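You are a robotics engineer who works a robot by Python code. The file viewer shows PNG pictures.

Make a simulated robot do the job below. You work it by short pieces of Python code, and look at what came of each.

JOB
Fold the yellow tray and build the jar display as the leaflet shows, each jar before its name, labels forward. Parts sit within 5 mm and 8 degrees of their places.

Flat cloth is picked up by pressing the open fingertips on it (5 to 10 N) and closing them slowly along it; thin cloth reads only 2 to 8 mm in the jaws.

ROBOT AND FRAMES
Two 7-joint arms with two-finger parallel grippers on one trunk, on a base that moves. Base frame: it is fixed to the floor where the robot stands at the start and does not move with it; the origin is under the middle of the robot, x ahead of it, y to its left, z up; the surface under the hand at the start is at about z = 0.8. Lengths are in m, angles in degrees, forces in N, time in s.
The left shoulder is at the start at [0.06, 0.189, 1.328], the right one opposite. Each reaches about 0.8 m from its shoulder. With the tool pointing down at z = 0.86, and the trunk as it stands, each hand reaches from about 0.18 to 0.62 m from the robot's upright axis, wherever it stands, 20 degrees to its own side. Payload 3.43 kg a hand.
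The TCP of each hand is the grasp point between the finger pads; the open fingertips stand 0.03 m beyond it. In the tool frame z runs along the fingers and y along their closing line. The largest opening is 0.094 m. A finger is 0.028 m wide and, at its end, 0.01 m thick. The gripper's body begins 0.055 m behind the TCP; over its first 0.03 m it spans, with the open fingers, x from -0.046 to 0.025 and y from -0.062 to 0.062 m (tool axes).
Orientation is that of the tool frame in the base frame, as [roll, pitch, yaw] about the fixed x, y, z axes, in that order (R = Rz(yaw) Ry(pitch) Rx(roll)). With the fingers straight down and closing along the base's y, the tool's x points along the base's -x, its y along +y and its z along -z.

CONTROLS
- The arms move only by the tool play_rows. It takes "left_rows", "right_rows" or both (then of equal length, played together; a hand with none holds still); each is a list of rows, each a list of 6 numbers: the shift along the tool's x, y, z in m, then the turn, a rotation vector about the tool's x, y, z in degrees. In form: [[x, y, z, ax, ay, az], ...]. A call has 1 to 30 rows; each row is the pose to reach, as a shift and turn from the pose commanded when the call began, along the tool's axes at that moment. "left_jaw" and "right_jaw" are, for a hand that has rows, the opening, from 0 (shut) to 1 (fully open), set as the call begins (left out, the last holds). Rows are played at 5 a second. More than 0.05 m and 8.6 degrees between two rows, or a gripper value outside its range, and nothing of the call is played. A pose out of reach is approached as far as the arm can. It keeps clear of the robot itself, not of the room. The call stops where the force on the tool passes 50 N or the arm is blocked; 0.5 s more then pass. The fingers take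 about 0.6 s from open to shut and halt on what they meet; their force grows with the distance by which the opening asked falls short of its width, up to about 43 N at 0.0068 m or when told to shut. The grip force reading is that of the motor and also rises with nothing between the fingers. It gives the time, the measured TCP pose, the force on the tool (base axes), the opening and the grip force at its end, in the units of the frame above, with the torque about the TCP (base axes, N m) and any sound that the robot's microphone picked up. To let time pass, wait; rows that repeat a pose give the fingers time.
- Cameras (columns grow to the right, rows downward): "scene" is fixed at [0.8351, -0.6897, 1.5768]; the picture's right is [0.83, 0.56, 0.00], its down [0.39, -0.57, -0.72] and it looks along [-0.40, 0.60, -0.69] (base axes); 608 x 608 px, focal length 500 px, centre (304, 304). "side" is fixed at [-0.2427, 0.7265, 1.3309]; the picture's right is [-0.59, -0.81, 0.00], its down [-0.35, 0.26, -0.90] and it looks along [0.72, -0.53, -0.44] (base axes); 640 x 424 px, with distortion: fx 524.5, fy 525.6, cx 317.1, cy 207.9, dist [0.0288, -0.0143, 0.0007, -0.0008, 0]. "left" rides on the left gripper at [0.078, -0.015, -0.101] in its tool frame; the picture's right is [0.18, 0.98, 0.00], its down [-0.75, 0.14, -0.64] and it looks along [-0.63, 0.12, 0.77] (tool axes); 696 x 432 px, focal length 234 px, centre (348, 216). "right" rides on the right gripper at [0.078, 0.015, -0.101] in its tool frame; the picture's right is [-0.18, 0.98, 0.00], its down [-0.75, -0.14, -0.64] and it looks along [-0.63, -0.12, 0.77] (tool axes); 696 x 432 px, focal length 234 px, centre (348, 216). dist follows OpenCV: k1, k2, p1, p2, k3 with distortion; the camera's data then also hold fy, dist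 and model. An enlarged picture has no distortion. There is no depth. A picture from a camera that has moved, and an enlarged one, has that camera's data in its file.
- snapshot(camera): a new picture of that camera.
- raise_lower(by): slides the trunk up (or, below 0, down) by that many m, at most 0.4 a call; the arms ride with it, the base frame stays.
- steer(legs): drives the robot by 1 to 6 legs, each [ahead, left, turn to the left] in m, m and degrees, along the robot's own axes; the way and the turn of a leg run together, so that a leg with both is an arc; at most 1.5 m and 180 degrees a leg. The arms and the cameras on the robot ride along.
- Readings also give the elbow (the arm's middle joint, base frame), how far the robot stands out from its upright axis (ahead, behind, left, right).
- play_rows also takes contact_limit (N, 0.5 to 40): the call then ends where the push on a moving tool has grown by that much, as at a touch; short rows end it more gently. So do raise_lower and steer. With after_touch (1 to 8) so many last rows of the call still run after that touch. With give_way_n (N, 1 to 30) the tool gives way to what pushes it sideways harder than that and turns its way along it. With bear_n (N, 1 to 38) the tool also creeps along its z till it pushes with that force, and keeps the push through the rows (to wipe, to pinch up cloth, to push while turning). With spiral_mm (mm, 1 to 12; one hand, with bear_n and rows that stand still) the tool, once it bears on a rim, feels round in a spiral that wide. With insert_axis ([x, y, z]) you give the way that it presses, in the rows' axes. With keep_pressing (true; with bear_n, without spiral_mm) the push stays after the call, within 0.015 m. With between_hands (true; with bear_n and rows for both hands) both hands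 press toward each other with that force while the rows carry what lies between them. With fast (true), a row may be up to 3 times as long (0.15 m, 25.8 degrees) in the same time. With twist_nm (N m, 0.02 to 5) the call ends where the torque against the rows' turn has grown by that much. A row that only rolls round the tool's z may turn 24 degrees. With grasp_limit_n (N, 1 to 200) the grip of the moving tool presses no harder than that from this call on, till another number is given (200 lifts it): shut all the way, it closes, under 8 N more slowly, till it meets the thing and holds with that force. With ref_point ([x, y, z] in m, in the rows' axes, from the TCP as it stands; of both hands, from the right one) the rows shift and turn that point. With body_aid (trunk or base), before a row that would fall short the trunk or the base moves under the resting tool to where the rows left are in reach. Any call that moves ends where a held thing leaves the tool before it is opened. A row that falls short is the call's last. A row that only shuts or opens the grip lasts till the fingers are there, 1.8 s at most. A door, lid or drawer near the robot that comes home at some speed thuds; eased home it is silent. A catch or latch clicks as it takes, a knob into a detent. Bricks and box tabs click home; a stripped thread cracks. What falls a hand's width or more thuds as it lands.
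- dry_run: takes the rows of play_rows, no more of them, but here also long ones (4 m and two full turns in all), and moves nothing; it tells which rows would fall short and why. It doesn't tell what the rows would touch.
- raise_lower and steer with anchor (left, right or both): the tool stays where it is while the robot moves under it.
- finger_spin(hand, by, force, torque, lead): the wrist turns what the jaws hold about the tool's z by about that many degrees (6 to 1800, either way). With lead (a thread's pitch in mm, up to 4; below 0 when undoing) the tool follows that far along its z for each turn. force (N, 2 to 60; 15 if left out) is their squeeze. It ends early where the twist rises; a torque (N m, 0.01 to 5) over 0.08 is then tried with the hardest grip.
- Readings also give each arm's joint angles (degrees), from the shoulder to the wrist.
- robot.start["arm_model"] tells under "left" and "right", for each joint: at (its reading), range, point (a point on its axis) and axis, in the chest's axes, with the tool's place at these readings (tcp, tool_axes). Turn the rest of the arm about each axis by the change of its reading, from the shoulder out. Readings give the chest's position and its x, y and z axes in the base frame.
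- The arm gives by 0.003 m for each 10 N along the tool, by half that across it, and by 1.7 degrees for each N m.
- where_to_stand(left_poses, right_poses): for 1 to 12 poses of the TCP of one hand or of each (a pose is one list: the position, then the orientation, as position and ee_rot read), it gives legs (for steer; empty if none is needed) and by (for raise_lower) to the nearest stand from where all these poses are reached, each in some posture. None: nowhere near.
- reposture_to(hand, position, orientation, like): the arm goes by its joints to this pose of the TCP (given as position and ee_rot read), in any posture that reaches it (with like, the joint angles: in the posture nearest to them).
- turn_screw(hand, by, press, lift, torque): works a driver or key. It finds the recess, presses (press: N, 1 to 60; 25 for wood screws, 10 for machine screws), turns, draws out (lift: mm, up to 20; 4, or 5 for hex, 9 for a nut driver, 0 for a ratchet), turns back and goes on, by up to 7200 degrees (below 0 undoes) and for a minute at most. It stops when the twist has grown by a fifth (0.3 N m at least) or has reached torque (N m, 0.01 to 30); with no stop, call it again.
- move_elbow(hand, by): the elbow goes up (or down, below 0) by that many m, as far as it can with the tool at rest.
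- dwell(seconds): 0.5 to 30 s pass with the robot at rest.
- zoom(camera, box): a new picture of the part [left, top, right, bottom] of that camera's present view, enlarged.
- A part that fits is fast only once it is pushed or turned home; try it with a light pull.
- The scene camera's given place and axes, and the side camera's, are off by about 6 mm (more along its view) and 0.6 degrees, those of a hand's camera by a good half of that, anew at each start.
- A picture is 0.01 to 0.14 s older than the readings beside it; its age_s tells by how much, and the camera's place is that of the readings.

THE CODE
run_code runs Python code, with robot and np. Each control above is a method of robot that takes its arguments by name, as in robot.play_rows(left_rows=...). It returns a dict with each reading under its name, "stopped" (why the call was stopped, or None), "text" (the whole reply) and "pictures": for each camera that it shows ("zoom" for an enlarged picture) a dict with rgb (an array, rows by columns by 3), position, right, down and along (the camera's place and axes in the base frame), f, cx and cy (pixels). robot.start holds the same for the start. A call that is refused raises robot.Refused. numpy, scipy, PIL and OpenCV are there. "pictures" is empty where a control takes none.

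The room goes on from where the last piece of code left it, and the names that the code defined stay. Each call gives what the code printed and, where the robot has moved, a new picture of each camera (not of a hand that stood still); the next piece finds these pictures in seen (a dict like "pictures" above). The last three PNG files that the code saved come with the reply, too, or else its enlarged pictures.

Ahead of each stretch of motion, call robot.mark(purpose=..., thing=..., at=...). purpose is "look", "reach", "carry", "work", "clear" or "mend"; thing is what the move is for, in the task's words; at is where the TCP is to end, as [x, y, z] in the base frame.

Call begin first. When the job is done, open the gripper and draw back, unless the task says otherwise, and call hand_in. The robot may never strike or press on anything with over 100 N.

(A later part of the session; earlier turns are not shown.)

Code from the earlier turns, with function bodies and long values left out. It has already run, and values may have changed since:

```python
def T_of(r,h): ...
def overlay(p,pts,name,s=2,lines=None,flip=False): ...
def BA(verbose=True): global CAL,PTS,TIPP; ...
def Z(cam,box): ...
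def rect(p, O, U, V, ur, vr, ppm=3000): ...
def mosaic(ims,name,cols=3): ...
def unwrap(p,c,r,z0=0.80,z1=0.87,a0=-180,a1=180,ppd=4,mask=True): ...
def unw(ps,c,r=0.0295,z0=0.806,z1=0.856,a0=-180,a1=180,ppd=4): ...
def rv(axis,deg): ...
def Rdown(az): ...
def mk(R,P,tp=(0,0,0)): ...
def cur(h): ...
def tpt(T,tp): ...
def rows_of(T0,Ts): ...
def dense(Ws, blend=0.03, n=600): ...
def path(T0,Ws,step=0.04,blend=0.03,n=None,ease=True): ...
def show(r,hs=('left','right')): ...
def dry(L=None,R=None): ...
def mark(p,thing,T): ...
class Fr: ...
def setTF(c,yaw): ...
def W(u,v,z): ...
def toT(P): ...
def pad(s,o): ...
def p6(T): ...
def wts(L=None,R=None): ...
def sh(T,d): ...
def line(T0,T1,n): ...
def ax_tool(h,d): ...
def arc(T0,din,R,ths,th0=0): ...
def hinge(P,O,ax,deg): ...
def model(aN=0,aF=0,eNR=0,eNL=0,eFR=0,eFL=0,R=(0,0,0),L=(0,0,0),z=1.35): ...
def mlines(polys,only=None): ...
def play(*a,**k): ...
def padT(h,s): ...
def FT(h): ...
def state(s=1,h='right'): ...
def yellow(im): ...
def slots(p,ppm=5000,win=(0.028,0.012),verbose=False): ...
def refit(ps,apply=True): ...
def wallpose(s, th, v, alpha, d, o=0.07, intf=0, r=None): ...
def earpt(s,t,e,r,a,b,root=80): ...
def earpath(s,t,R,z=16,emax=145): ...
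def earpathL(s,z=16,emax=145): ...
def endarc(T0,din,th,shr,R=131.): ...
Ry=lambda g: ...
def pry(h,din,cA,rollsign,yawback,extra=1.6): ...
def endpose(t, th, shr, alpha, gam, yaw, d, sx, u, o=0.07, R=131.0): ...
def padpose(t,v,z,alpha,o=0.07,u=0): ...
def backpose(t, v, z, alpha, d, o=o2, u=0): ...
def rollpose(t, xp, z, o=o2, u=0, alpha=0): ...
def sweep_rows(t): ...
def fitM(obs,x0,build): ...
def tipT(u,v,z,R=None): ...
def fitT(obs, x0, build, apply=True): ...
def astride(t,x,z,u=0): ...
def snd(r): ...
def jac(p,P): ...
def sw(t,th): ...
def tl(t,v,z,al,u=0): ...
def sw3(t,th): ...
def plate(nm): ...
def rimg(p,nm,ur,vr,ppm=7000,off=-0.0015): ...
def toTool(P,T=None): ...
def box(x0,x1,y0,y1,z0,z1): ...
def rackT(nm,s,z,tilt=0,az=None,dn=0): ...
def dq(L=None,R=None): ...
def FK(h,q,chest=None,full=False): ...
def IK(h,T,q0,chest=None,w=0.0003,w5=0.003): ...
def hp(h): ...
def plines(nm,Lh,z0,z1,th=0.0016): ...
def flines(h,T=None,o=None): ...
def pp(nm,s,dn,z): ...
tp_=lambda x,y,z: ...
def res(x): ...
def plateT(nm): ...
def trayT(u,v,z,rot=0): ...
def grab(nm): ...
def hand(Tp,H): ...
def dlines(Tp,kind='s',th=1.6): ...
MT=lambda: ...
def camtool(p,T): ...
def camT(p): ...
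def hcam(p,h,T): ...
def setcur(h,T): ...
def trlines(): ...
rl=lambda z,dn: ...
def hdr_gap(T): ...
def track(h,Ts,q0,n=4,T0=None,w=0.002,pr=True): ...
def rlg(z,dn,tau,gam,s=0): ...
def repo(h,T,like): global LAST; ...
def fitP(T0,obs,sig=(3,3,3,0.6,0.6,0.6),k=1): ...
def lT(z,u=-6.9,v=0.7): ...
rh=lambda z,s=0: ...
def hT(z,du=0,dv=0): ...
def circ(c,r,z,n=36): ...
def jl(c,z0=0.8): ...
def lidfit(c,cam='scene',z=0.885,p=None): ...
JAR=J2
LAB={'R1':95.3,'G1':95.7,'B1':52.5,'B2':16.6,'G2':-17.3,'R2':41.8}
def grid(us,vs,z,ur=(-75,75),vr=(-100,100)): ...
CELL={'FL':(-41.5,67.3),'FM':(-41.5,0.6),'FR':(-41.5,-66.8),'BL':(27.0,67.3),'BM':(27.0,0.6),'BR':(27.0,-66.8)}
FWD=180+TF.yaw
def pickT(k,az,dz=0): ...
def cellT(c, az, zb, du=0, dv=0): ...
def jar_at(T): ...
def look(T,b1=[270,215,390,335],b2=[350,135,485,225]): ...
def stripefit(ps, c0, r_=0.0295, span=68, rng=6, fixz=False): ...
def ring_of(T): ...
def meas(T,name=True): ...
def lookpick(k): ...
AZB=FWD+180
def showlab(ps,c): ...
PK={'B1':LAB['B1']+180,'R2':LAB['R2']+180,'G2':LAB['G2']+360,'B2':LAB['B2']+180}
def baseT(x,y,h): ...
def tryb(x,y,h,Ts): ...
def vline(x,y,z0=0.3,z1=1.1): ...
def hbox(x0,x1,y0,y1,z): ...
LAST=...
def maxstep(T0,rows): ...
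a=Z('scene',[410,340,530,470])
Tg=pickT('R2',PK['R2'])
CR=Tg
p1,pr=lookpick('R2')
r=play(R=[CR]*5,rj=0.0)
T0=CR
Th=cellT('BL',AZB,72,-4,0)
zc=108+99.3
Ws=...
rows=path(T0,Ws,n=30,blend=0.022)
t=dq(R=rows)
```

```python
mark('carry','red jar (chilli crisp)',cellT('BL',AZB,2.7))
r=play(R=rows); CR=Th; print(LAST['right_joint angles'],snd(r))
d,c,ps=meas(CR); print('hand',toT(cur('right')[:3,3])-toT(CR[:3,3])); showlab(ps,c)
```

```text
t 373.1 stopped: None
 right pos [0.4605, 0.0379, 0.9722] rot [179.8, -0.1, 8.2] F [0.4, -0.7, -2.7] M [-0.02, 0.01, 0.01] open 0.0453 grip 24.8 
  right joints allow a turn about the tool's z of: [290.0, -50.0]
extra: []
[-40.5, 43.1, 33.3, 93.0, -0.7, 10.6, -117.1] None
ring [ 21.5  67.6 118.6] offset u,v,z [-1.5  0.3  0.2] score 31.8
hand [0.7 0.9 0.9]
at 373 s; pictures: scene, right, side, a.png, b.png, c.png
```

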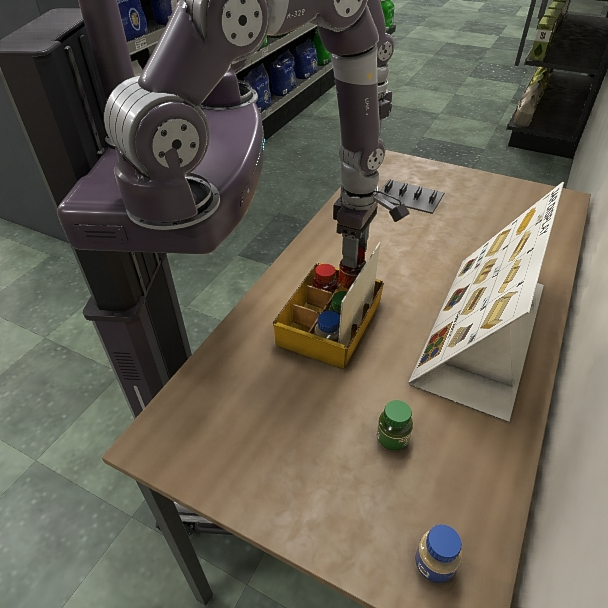

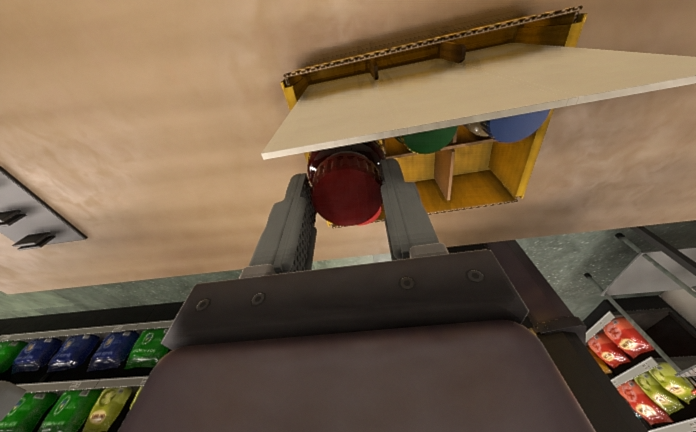

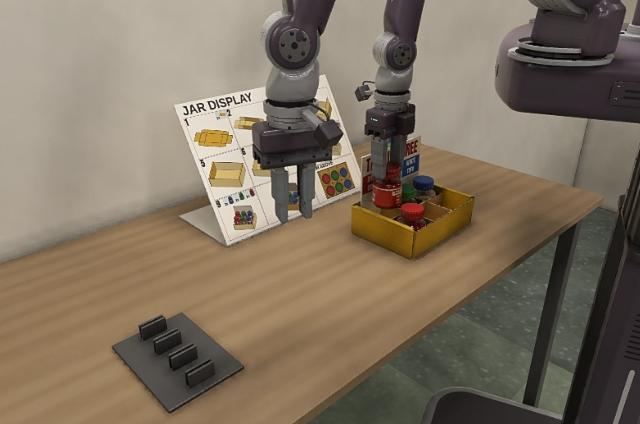

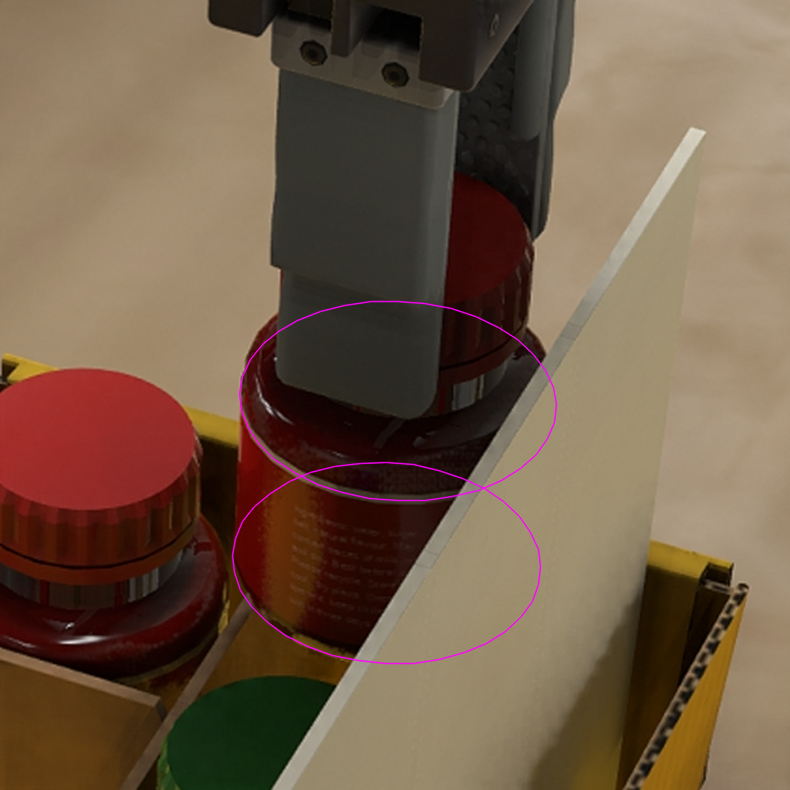

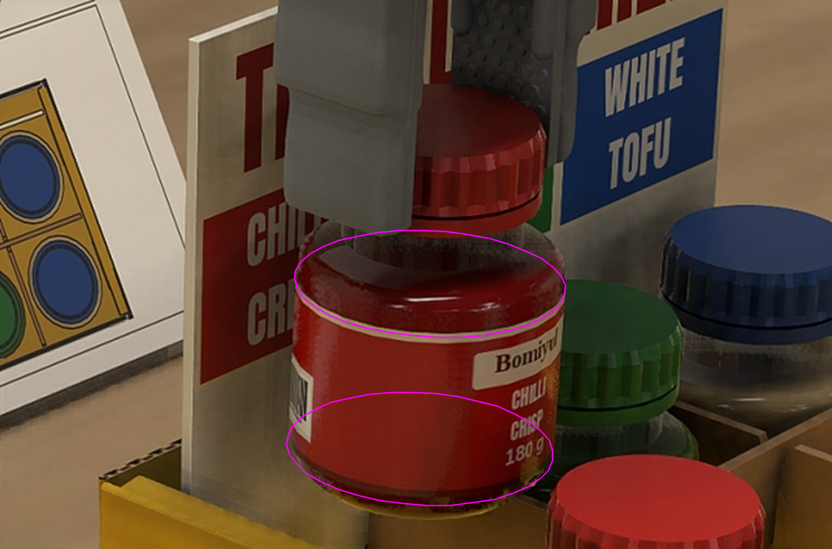

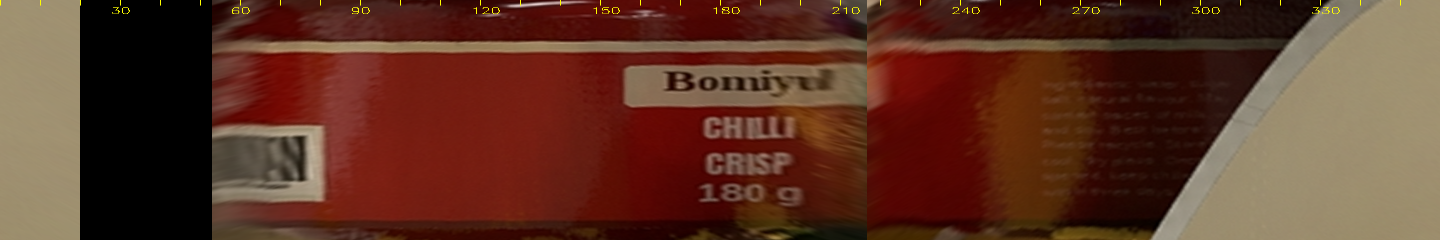

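```python
setcur('right',CR); du,dv=1.3,-0.3; az=AZB+0.8
zs=[69,65,60,55,45,35,25,16,10,5,2,0,-1]
r=play(R=[cellT('BL',az,z,du,dv) for z in zs],contact_limit=5); print(snd(r))
print(toT(cur('right')[:3,3])-toT(cellT('BL',az,2.7)[:3,3]))
p1,p2=look(cellT('BL',az,2.7),[280,215,400,335],[345,140,480,230])
```

```text
t 376.8 stopped: stopped in row 12 (right hand): the force on the tool changed by as much as was asked; the commanded pose now lies on the row's line, as far along as the tool got
 right pos [0.4674, 0.0372, 0.9022] rot [179.9, -0.4, 9.2] F [0.4, -0.5, -0.1] M [0.0, 0.02, -0.01] open 0.0453 grip 24.6 
  right joints allow a turn about the tool's z of: [290.0, -60.0] | stopped in row 12 (right hand): the force on the tool changed by as much as was asked; the commanded pose now lies on the row's line, as far along as the tool got
extra: ["stopped in row 12 (right hand): the force on the tool changed by as much as was asked; the commanded pose now lies on the row's line, as far along as the tool got"]
None
[ 3.4 -0.8  0.2]
at 377 s; pictures: scene, right, side, a.png, b.png
```

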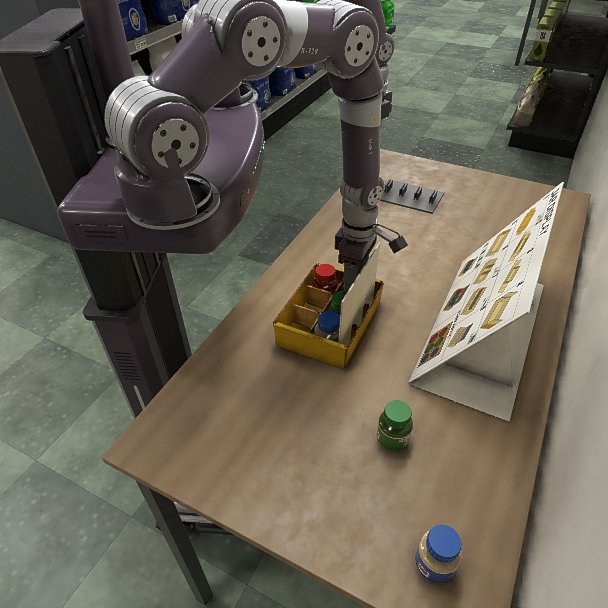

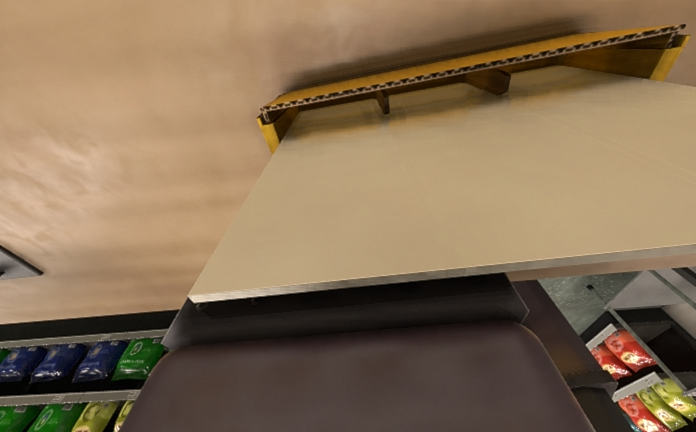

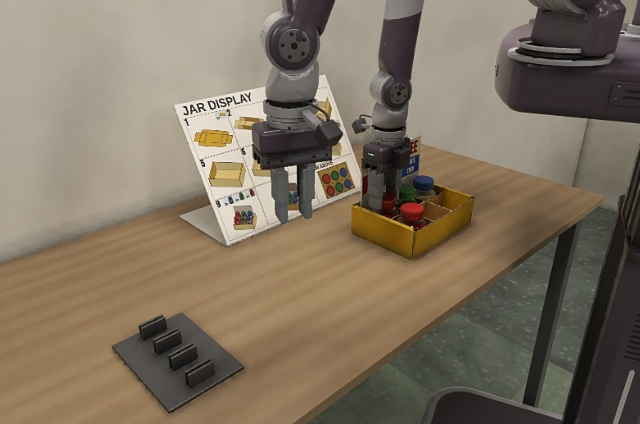

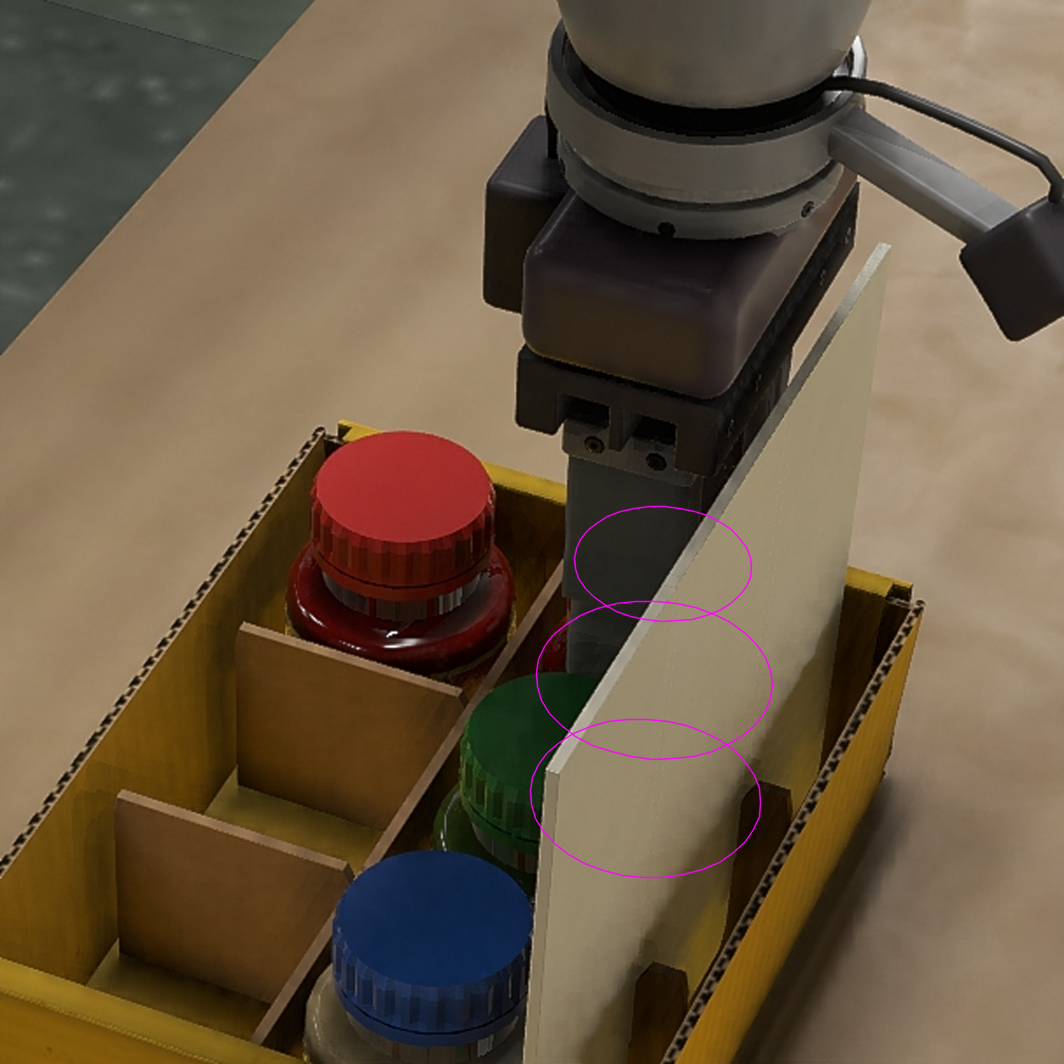

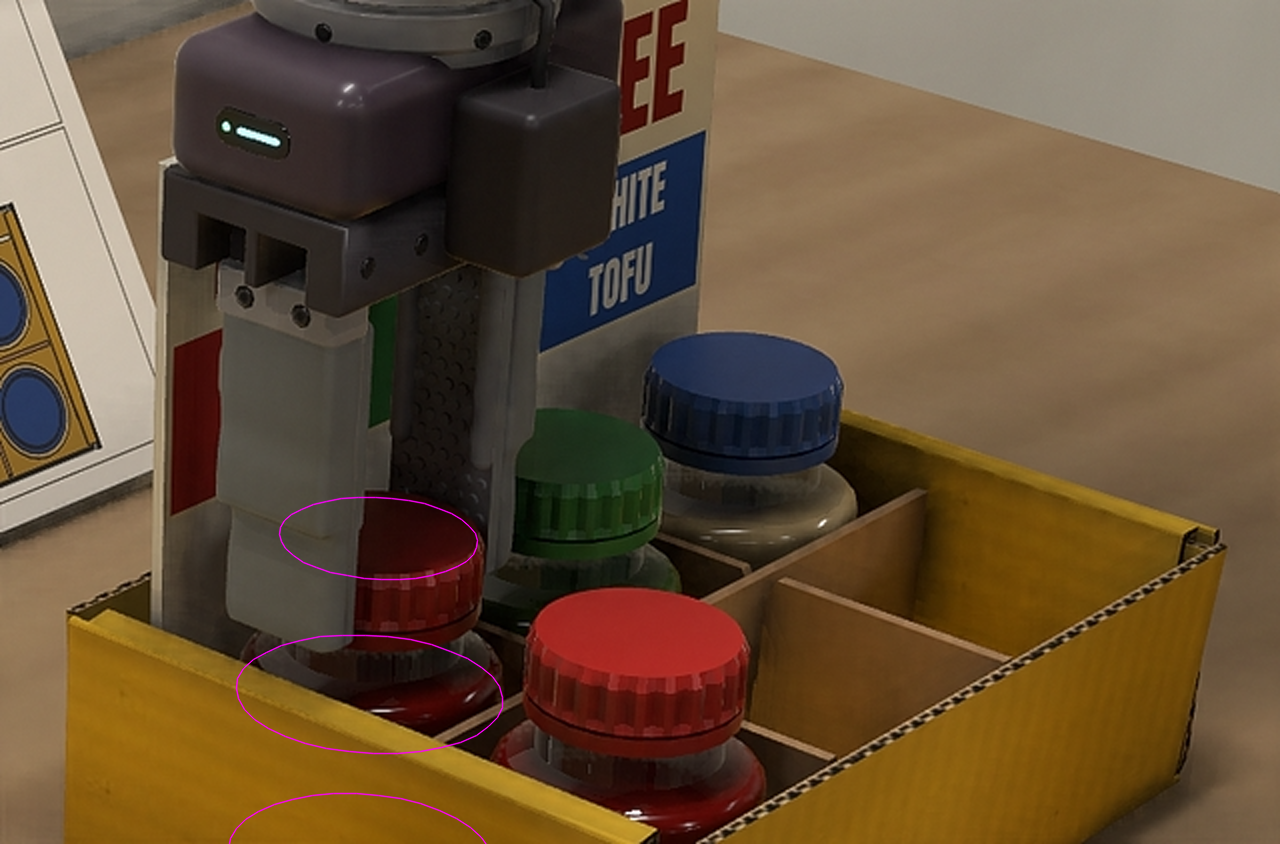

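```python
T0=cellT('BL',AZB+0.8,2.9,2.2,-0.3); setcur('right',T0)
mark('clear','red jar (chilli crisp)',mk(T0[:3,:3],T0[:3,3]+[0,0,0.125]))
r=play(R=[T0],rj=0.056); setcur('right',T0)
AZF=FWD-45; PK['G2']=AZF+(360+LAB['G2']-FWD)
Th=pickT('G2',PK['G2'],0.035)
Ws=[mk(T0[:3,:3],T0[:3,3]+[-0.006,0,0.128]),mk(Rdown(335),[0.58,-0.09,1.03]),pickT('G2',PK['G2'],0.085),Th]
rows=path(T0,Ws,n=19,blend=0.025); t=dq(R=rows); print(PK['G2'],len(rows),maxstep(T0,rows),t)
print(np.round([list(toT(t_[:3,3]))+[np.degrees(np.arctan2(t_[1,0],t_[0,0]))] for t_ in rows],0))
```

```text
t 377.4 stopped: None
 right pos [0.4656, 0.037, 0.9038] rot [179.9, -0.3, 9.0] F [0.1, 0.3, 0.8] M [0.01, 0.0, -0.01] open 0.0565 grip 0.1 
  right joints allow a turn about the tool's z of: [290.0, -60.0]
297.7 19 (np.float64(0.035), np.float64(6.0)) every row is in reach
[[  29.   67.  116.    9.]
 [  27.   67.  143.    9.]
 [  26.   68.  178.    9.]
 [  24.   67.  212.    9.]
 [  32.   55.  229.    6.]
 [  49.   31.  230.    0.]
 [  67.    6.  230.   -6.]
 [  84.  -19.  230.  -12.]
 [ 102.  -44.  230.  -18.]
 [ 119.  -69.  230.  -23.]
 [ 134.  -92.  225.  -29.]
 [ 149. -114.  217.  -35.]
 [ 164. -136.  210.  -41.]
 [ 179. -158.  203.  -47.]
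 [ 194. -180.  196.  -53.]
 [ 208. -202.  188.  -59.]
 [ 216. -213.  168.  -62.]
 [ 217. -214.  145.  -62.]
 [ 217. -214.  134.  -62.]]
at 377 s; pictures: scene, right, side
```

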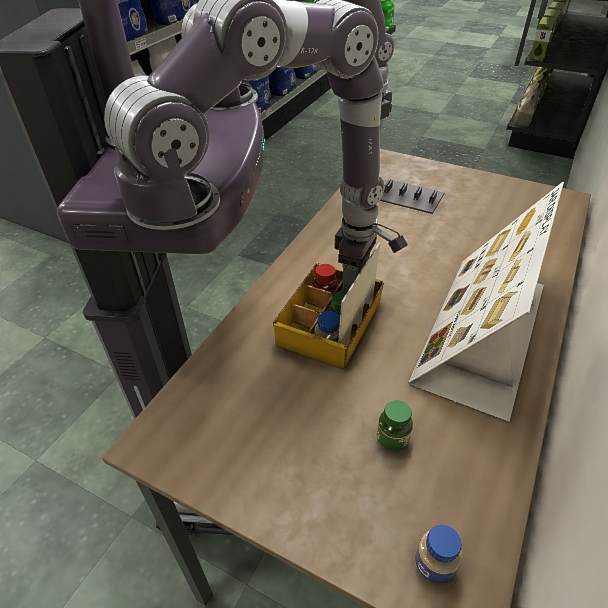

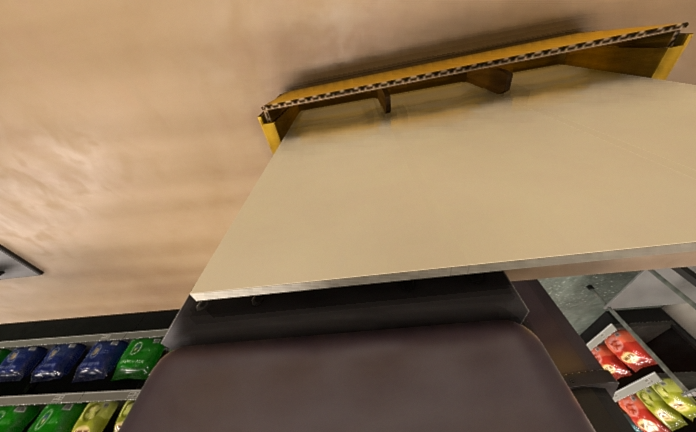

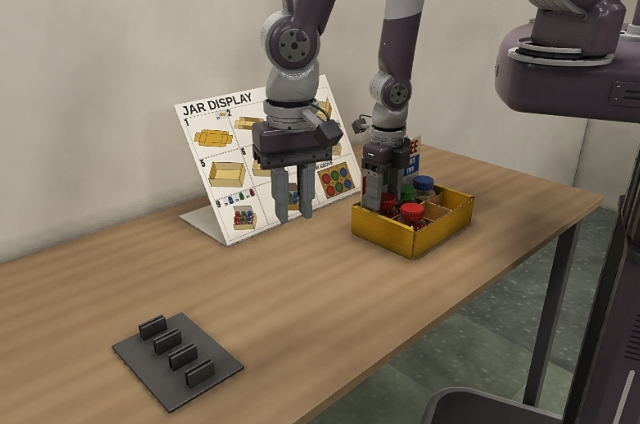

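```python
Tg=pickT('G2',PK['G2']); mark('reach','green jar (leek paste)',Tg)
r=play(R=rows[:6]); setcur('right',rows[5])
if r['stopped'] is None:
    r=play(R=rows[6:18]+[pickT('G2',PK['G2'],d) for d in (0.026,0.011,0.003,0)],rj=0.072); CR=Tg; print(LAST['right_joint angles'],snd(r),(cur('right')[:3,3]-CR[:3,3]).round(4))
p1,pr=lookpick('G2')
```

```text
t 379.1 stopped: None
 right pos [0.4906, 0.0028, 1.033] rot [179.9, -0.3, 0.1] F [0.2, 0.4, -0.2] M [0.0, 0.01, -0.04] open 0.0565 grip 0.0 
  right joints allow a turn about the tool's z of: [280.0, -50.0]
t 383.3 stopped: None
 right pos [0.6905, -0.2141, 0.9023] rot [-179.9, -0.1, -62.4] F [-0.1, -0.5, -0.6] M [0.02, -0.02, -0.02] open 0.0722 grip 0.1 
  right joints allow a turn about the tool's z of: [270.0, -70.0]
extra: []
[16.5, 55.9, 34.3, 82.6, -0.2, 6.9, -104.1] None [-0.0015 -0.0004  0.003 ]
at 383 s; pictures: scene, right, side, a.png, b.png
```

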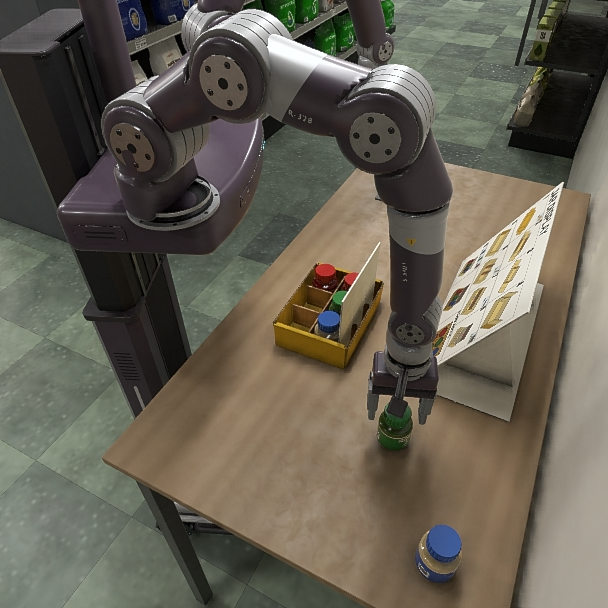

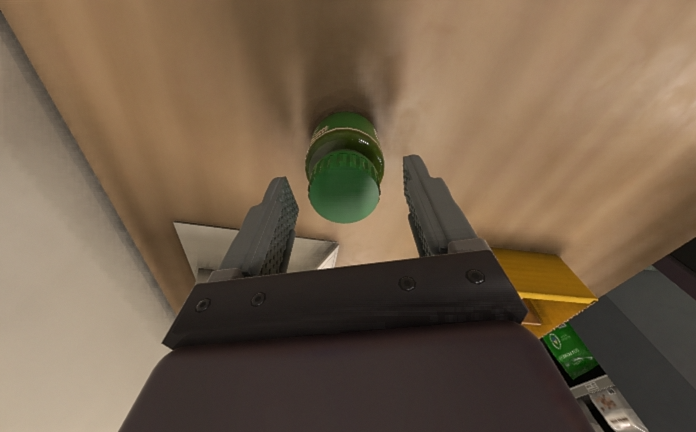

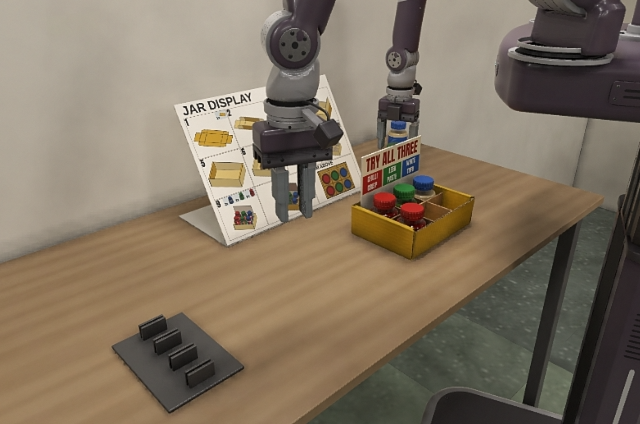

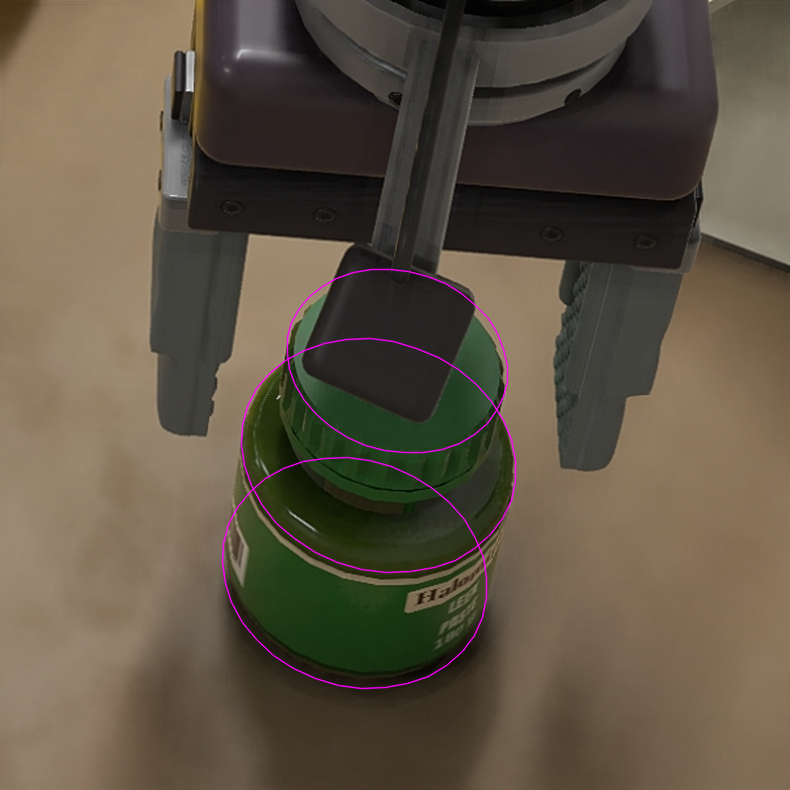

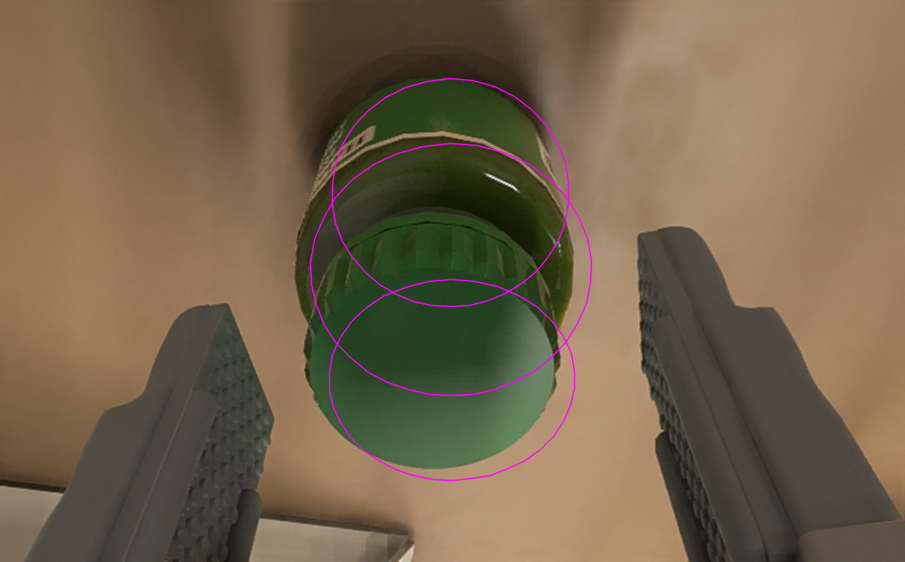

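```python
Tc=CR.copy(); Tc[:3,3]+=[-0.001,-0.0003,0.002]; setcur('right',Tc)
r=play(R=[CR]*5,rj=0.0); print(snd(r)); setcur('right',CR); T0=CR
Th=cellT('FM',AZF,70); zc=96+99.3
Ws=[mk(T0[:3,:3],T0[:3,3]+[-0.004,0,0.088]),mk(Rdown(230),W(120,-190,zc)),mk(Rdown(185),W(30,-155,zc)),mk(Rdown(160),W(-38,-85,zc)),cellT('FM',AZF,96,-1,-3),Th]
rows=path(T0,Ws,n=29,blend=0.025); t=dq(R=rows); print(len(rows),maxstep(T0,rows),t)
print(np.round([list(toT(t_[:3,3]))+[np.degrees(np.arctan2(t_[1,0],t_[0,0]))] for t_ in rows],0))
```

```text
t 384.7 stopped: None
 right pos [0.6925, -0.2145, 0.9002] rot [-180.0, -0.2, -62.4] F [1.1, 0.1, 1.2] M [-0.1, 0.06, -0.01] open 0.0452 grip 25.6 
  right joints allow a turn about the tool's z of: [270.0, -70.0]
extra: []
None
29 (np.float64(0.034), np.float64(6.4)) every row is in reach
[[ 216. -214.  114.  -62.]
 [ 215. -214.  144.  -62.]
 [ 212. -213.  178.  -62.]
 [ 206. -212.  188.  -68.]
 [ 197. -209.  189.  -74.]
 [ 188. -207.  189.  -80.]
 [ 179. -205.  190.  -87.]
 [ 170. -203.  191.  -93.]
 [ 162. -200.  192. -100.]
 [ 153. -198.  192. -106.]
 [ 144. -196.  193. -112.]
 [ 135. -194.  194. -119.]
 [ 126. -192.  195. -125.]
 [ 116. -189.  195. -132.]
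 [ 104. -184.  195. -138.]
 [  91. -179.  195. -144.]
 [  78. -174.  195. -151.]
 [  66. -169.  195. -157.]
 [  53. -164.  195. -164.]
 [  40. -159.  195. -170.]
 [  26. -150.  195. -176.]
 [   9. -133.  195.  177.]
 [  -9. -115.  195.  171.]
 [ -26.  -97.  195.  164.]
 [ -38.  -74.  195.  158.]
 [ -40.  -43.  195.  152.]
 [ -42.  -12.  195.  145.]
 [ -42.   -1.  180.  143.]
 [ -42.    1.  169.  143.]]
at 385 s; pictures: scene, right, side
```

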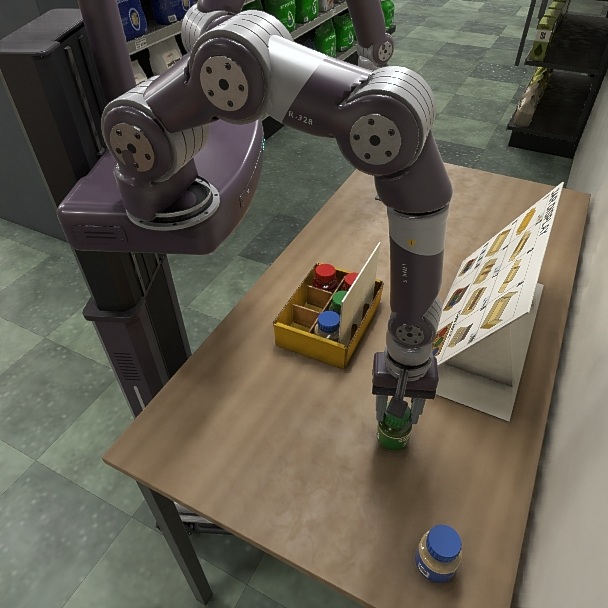

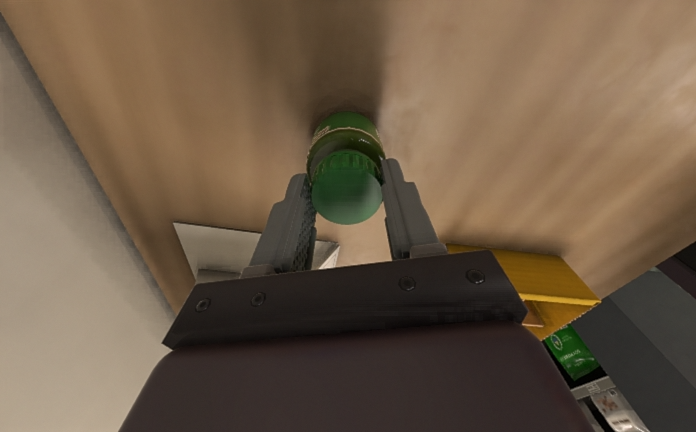

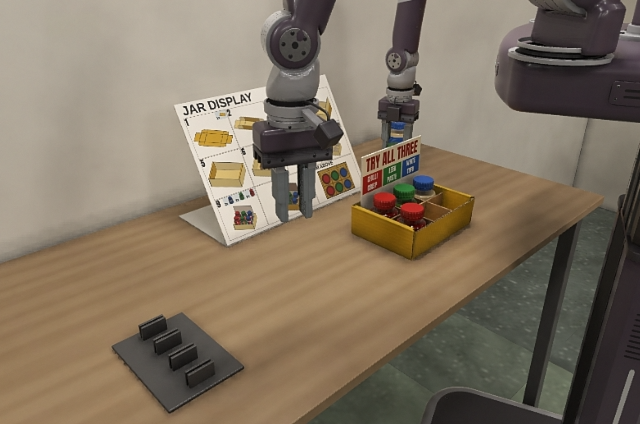

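```python
zc=104+99.3
Ws=[mk(T0[:3,:3],T0[:3,3]+[-0.004,0,0.092]),mk(Rdown(225),W(120,-190,zc-3)),mk(Rdown(178),W(30,-152,zc)),mk(Rdown(155),W(-16,-85,zc)),cellT('FM',AZF,100,1,-3),Th]
rows=path(T0,Ws,n=29,blend=0.022); t=dq(R=rows); print(len(rows),maxstep(T0,rows),t)
print(np.round([list(toT(t_[:3,3]))+[np.degrees(np.arctan2(t_[1,0],t_[0,0]))] for t_ in rows],0)[-9:])
if t.startswith('every'):
    mark('carry','green jar (leek paste)',cellT('FM',AZF,2.7))
    r=play(R=rows); CR=Th; print(LAST['right_joint angles'],snd(r))
    d,c,ps=meas(CR); print('hand',toT(cur('right')[:3,3])-toT(CR[:3,3])); showlab(ps,c)
```

```text
29 (np.float64(0.038), np.float64(6.6)) every row is in reach
[[  36. -154.  203. -179.]
 [  23. -141.  203.  174.]
 [  10. -122.  203.  168.]
 [  -4. -103.  203.  161.]
 [ -16.  -81.  203.  155.]
 [ -27.  -46.  201.  150.]
 [ -38.  -10.  199.  144.]
 [ -41.   -0.  181.  143.]
 [ -42.    1.  169.  143.]]
t 390.9 stopped: None
 right pos [0.4042, -0.0395, 0.9681] rot [179.9, 0.2, 143.3] F [-0.4, -0.6, -2.2] M [0.02, 0.0, -0.01] open 0.0452 grip 25.2 
  right joints allow a turn about the tool's z of: [220.0, -280.0]
extra: []
[-46.3, 27.0, 55.1, 98.5, 16.1, -0.7, 96.9] None
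ring [-42.5  -0.3 114.3] offset u,v,z [-1.  -0.9 -2.1] score 40.0
hand [-1.6 -0.9 -1.2]
at 391 s; pictures: scene, right, side, a.png, b.png, c.png
```

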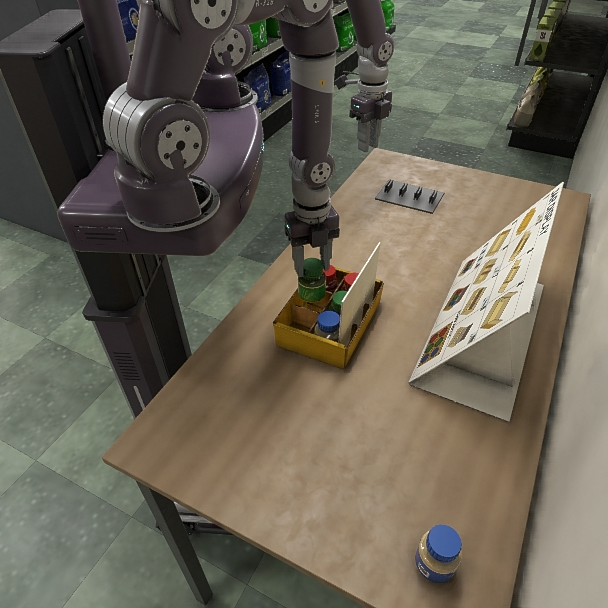

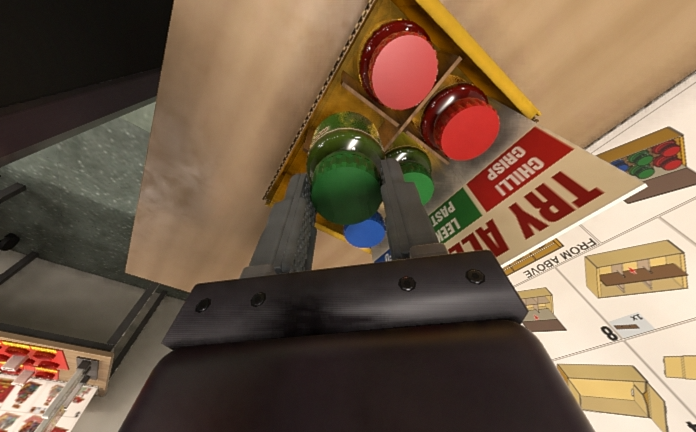

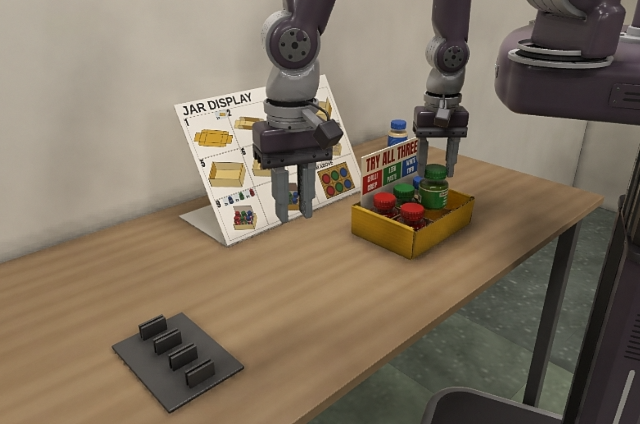

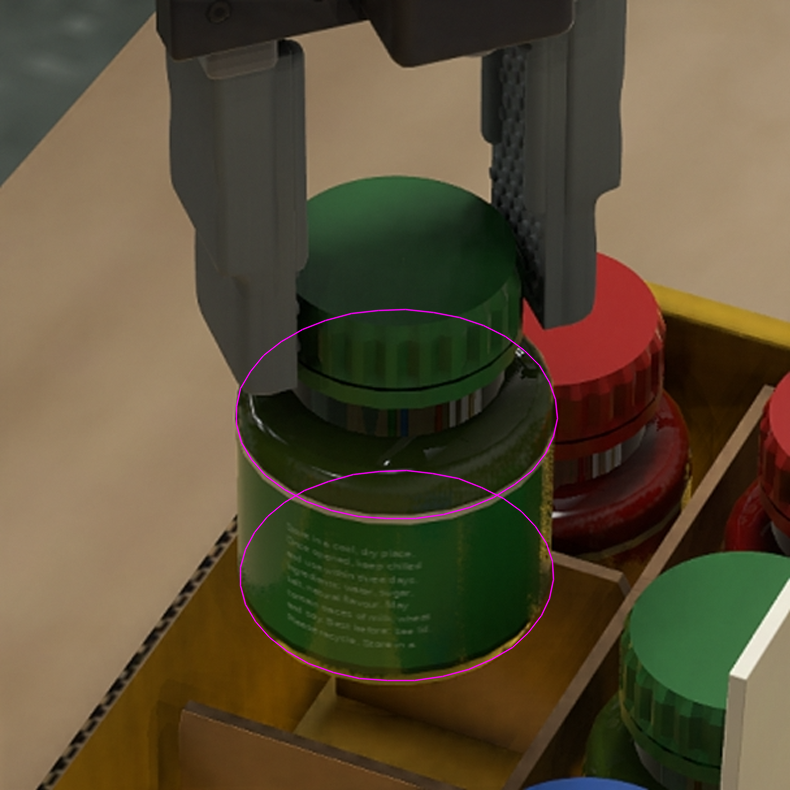

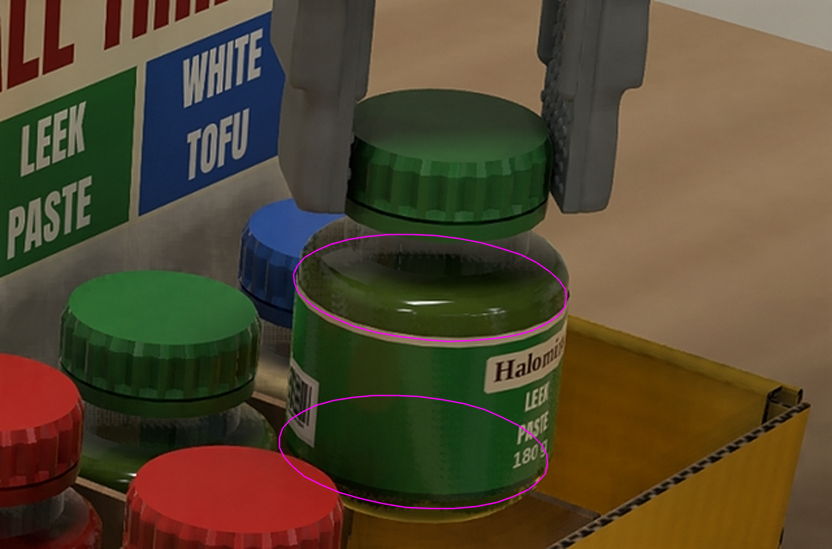

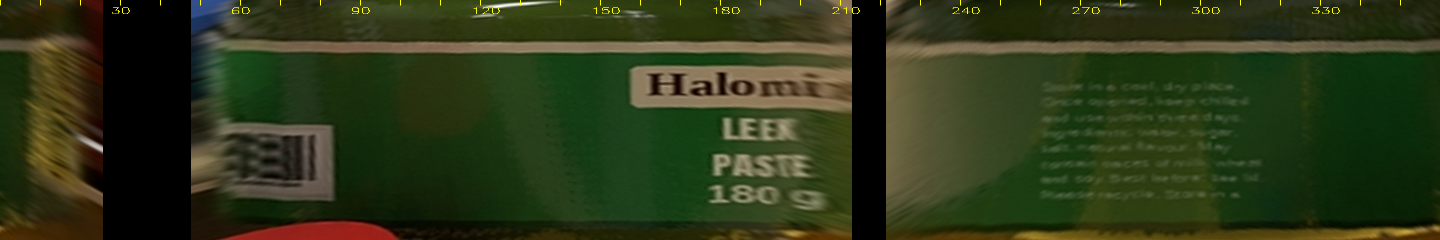

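```python
setcur('right',CR); du,dv=0.9,0.8; az=AZF-0.5
zs=[67,62,56,46,36,26,16,10,6,3,1,0]
r=play(R=[cellT('FM',az,z,du,dv) for z in zs],contact_limit=5); print(snd(r),LAST['right_joint angles'])
print(toT(cur('right')[:3,3])-toT(cellT('FM',az,2.7)[:3,3]))
p1,p2=look(cellT('FM',az,2.7),[268,240,388,360],[350,145,485,235])
```

```text
t 394.5 stopped: stopped in row 11 (right hand): the force on the tool changed by as much as was asked; the commanded pose now lies on the row's line, as far along as the tool got
 right pos [0.407, -0.0368, 0.9035] rot [-179.9, 0.3, 142.7] F [0.7, -0.4, -1.1] M [-0.01, 0.0, -0.04] open 0.0452 grip 25.6 
  right joints allow a turn about the tool's z of: [220.0, -280.0] | stopped in row 11 (right hand): the force on the tool changed by as much as was asked; the commanded pose now lies on the row's line, as far along as the tool got
extra: ["stopped in row 11 (right hand): the force on the tool changed by as much as was asked; the commanded pose now lies on the row's line, as far along as the tool got"]
None [-45.9, 34.5, 67.4, 78.9, 15.5, -0.7, 97.6]
[1.5 1.4 1.5]
at 395 s; pictures: scene, right, side, a.png, b.png
```

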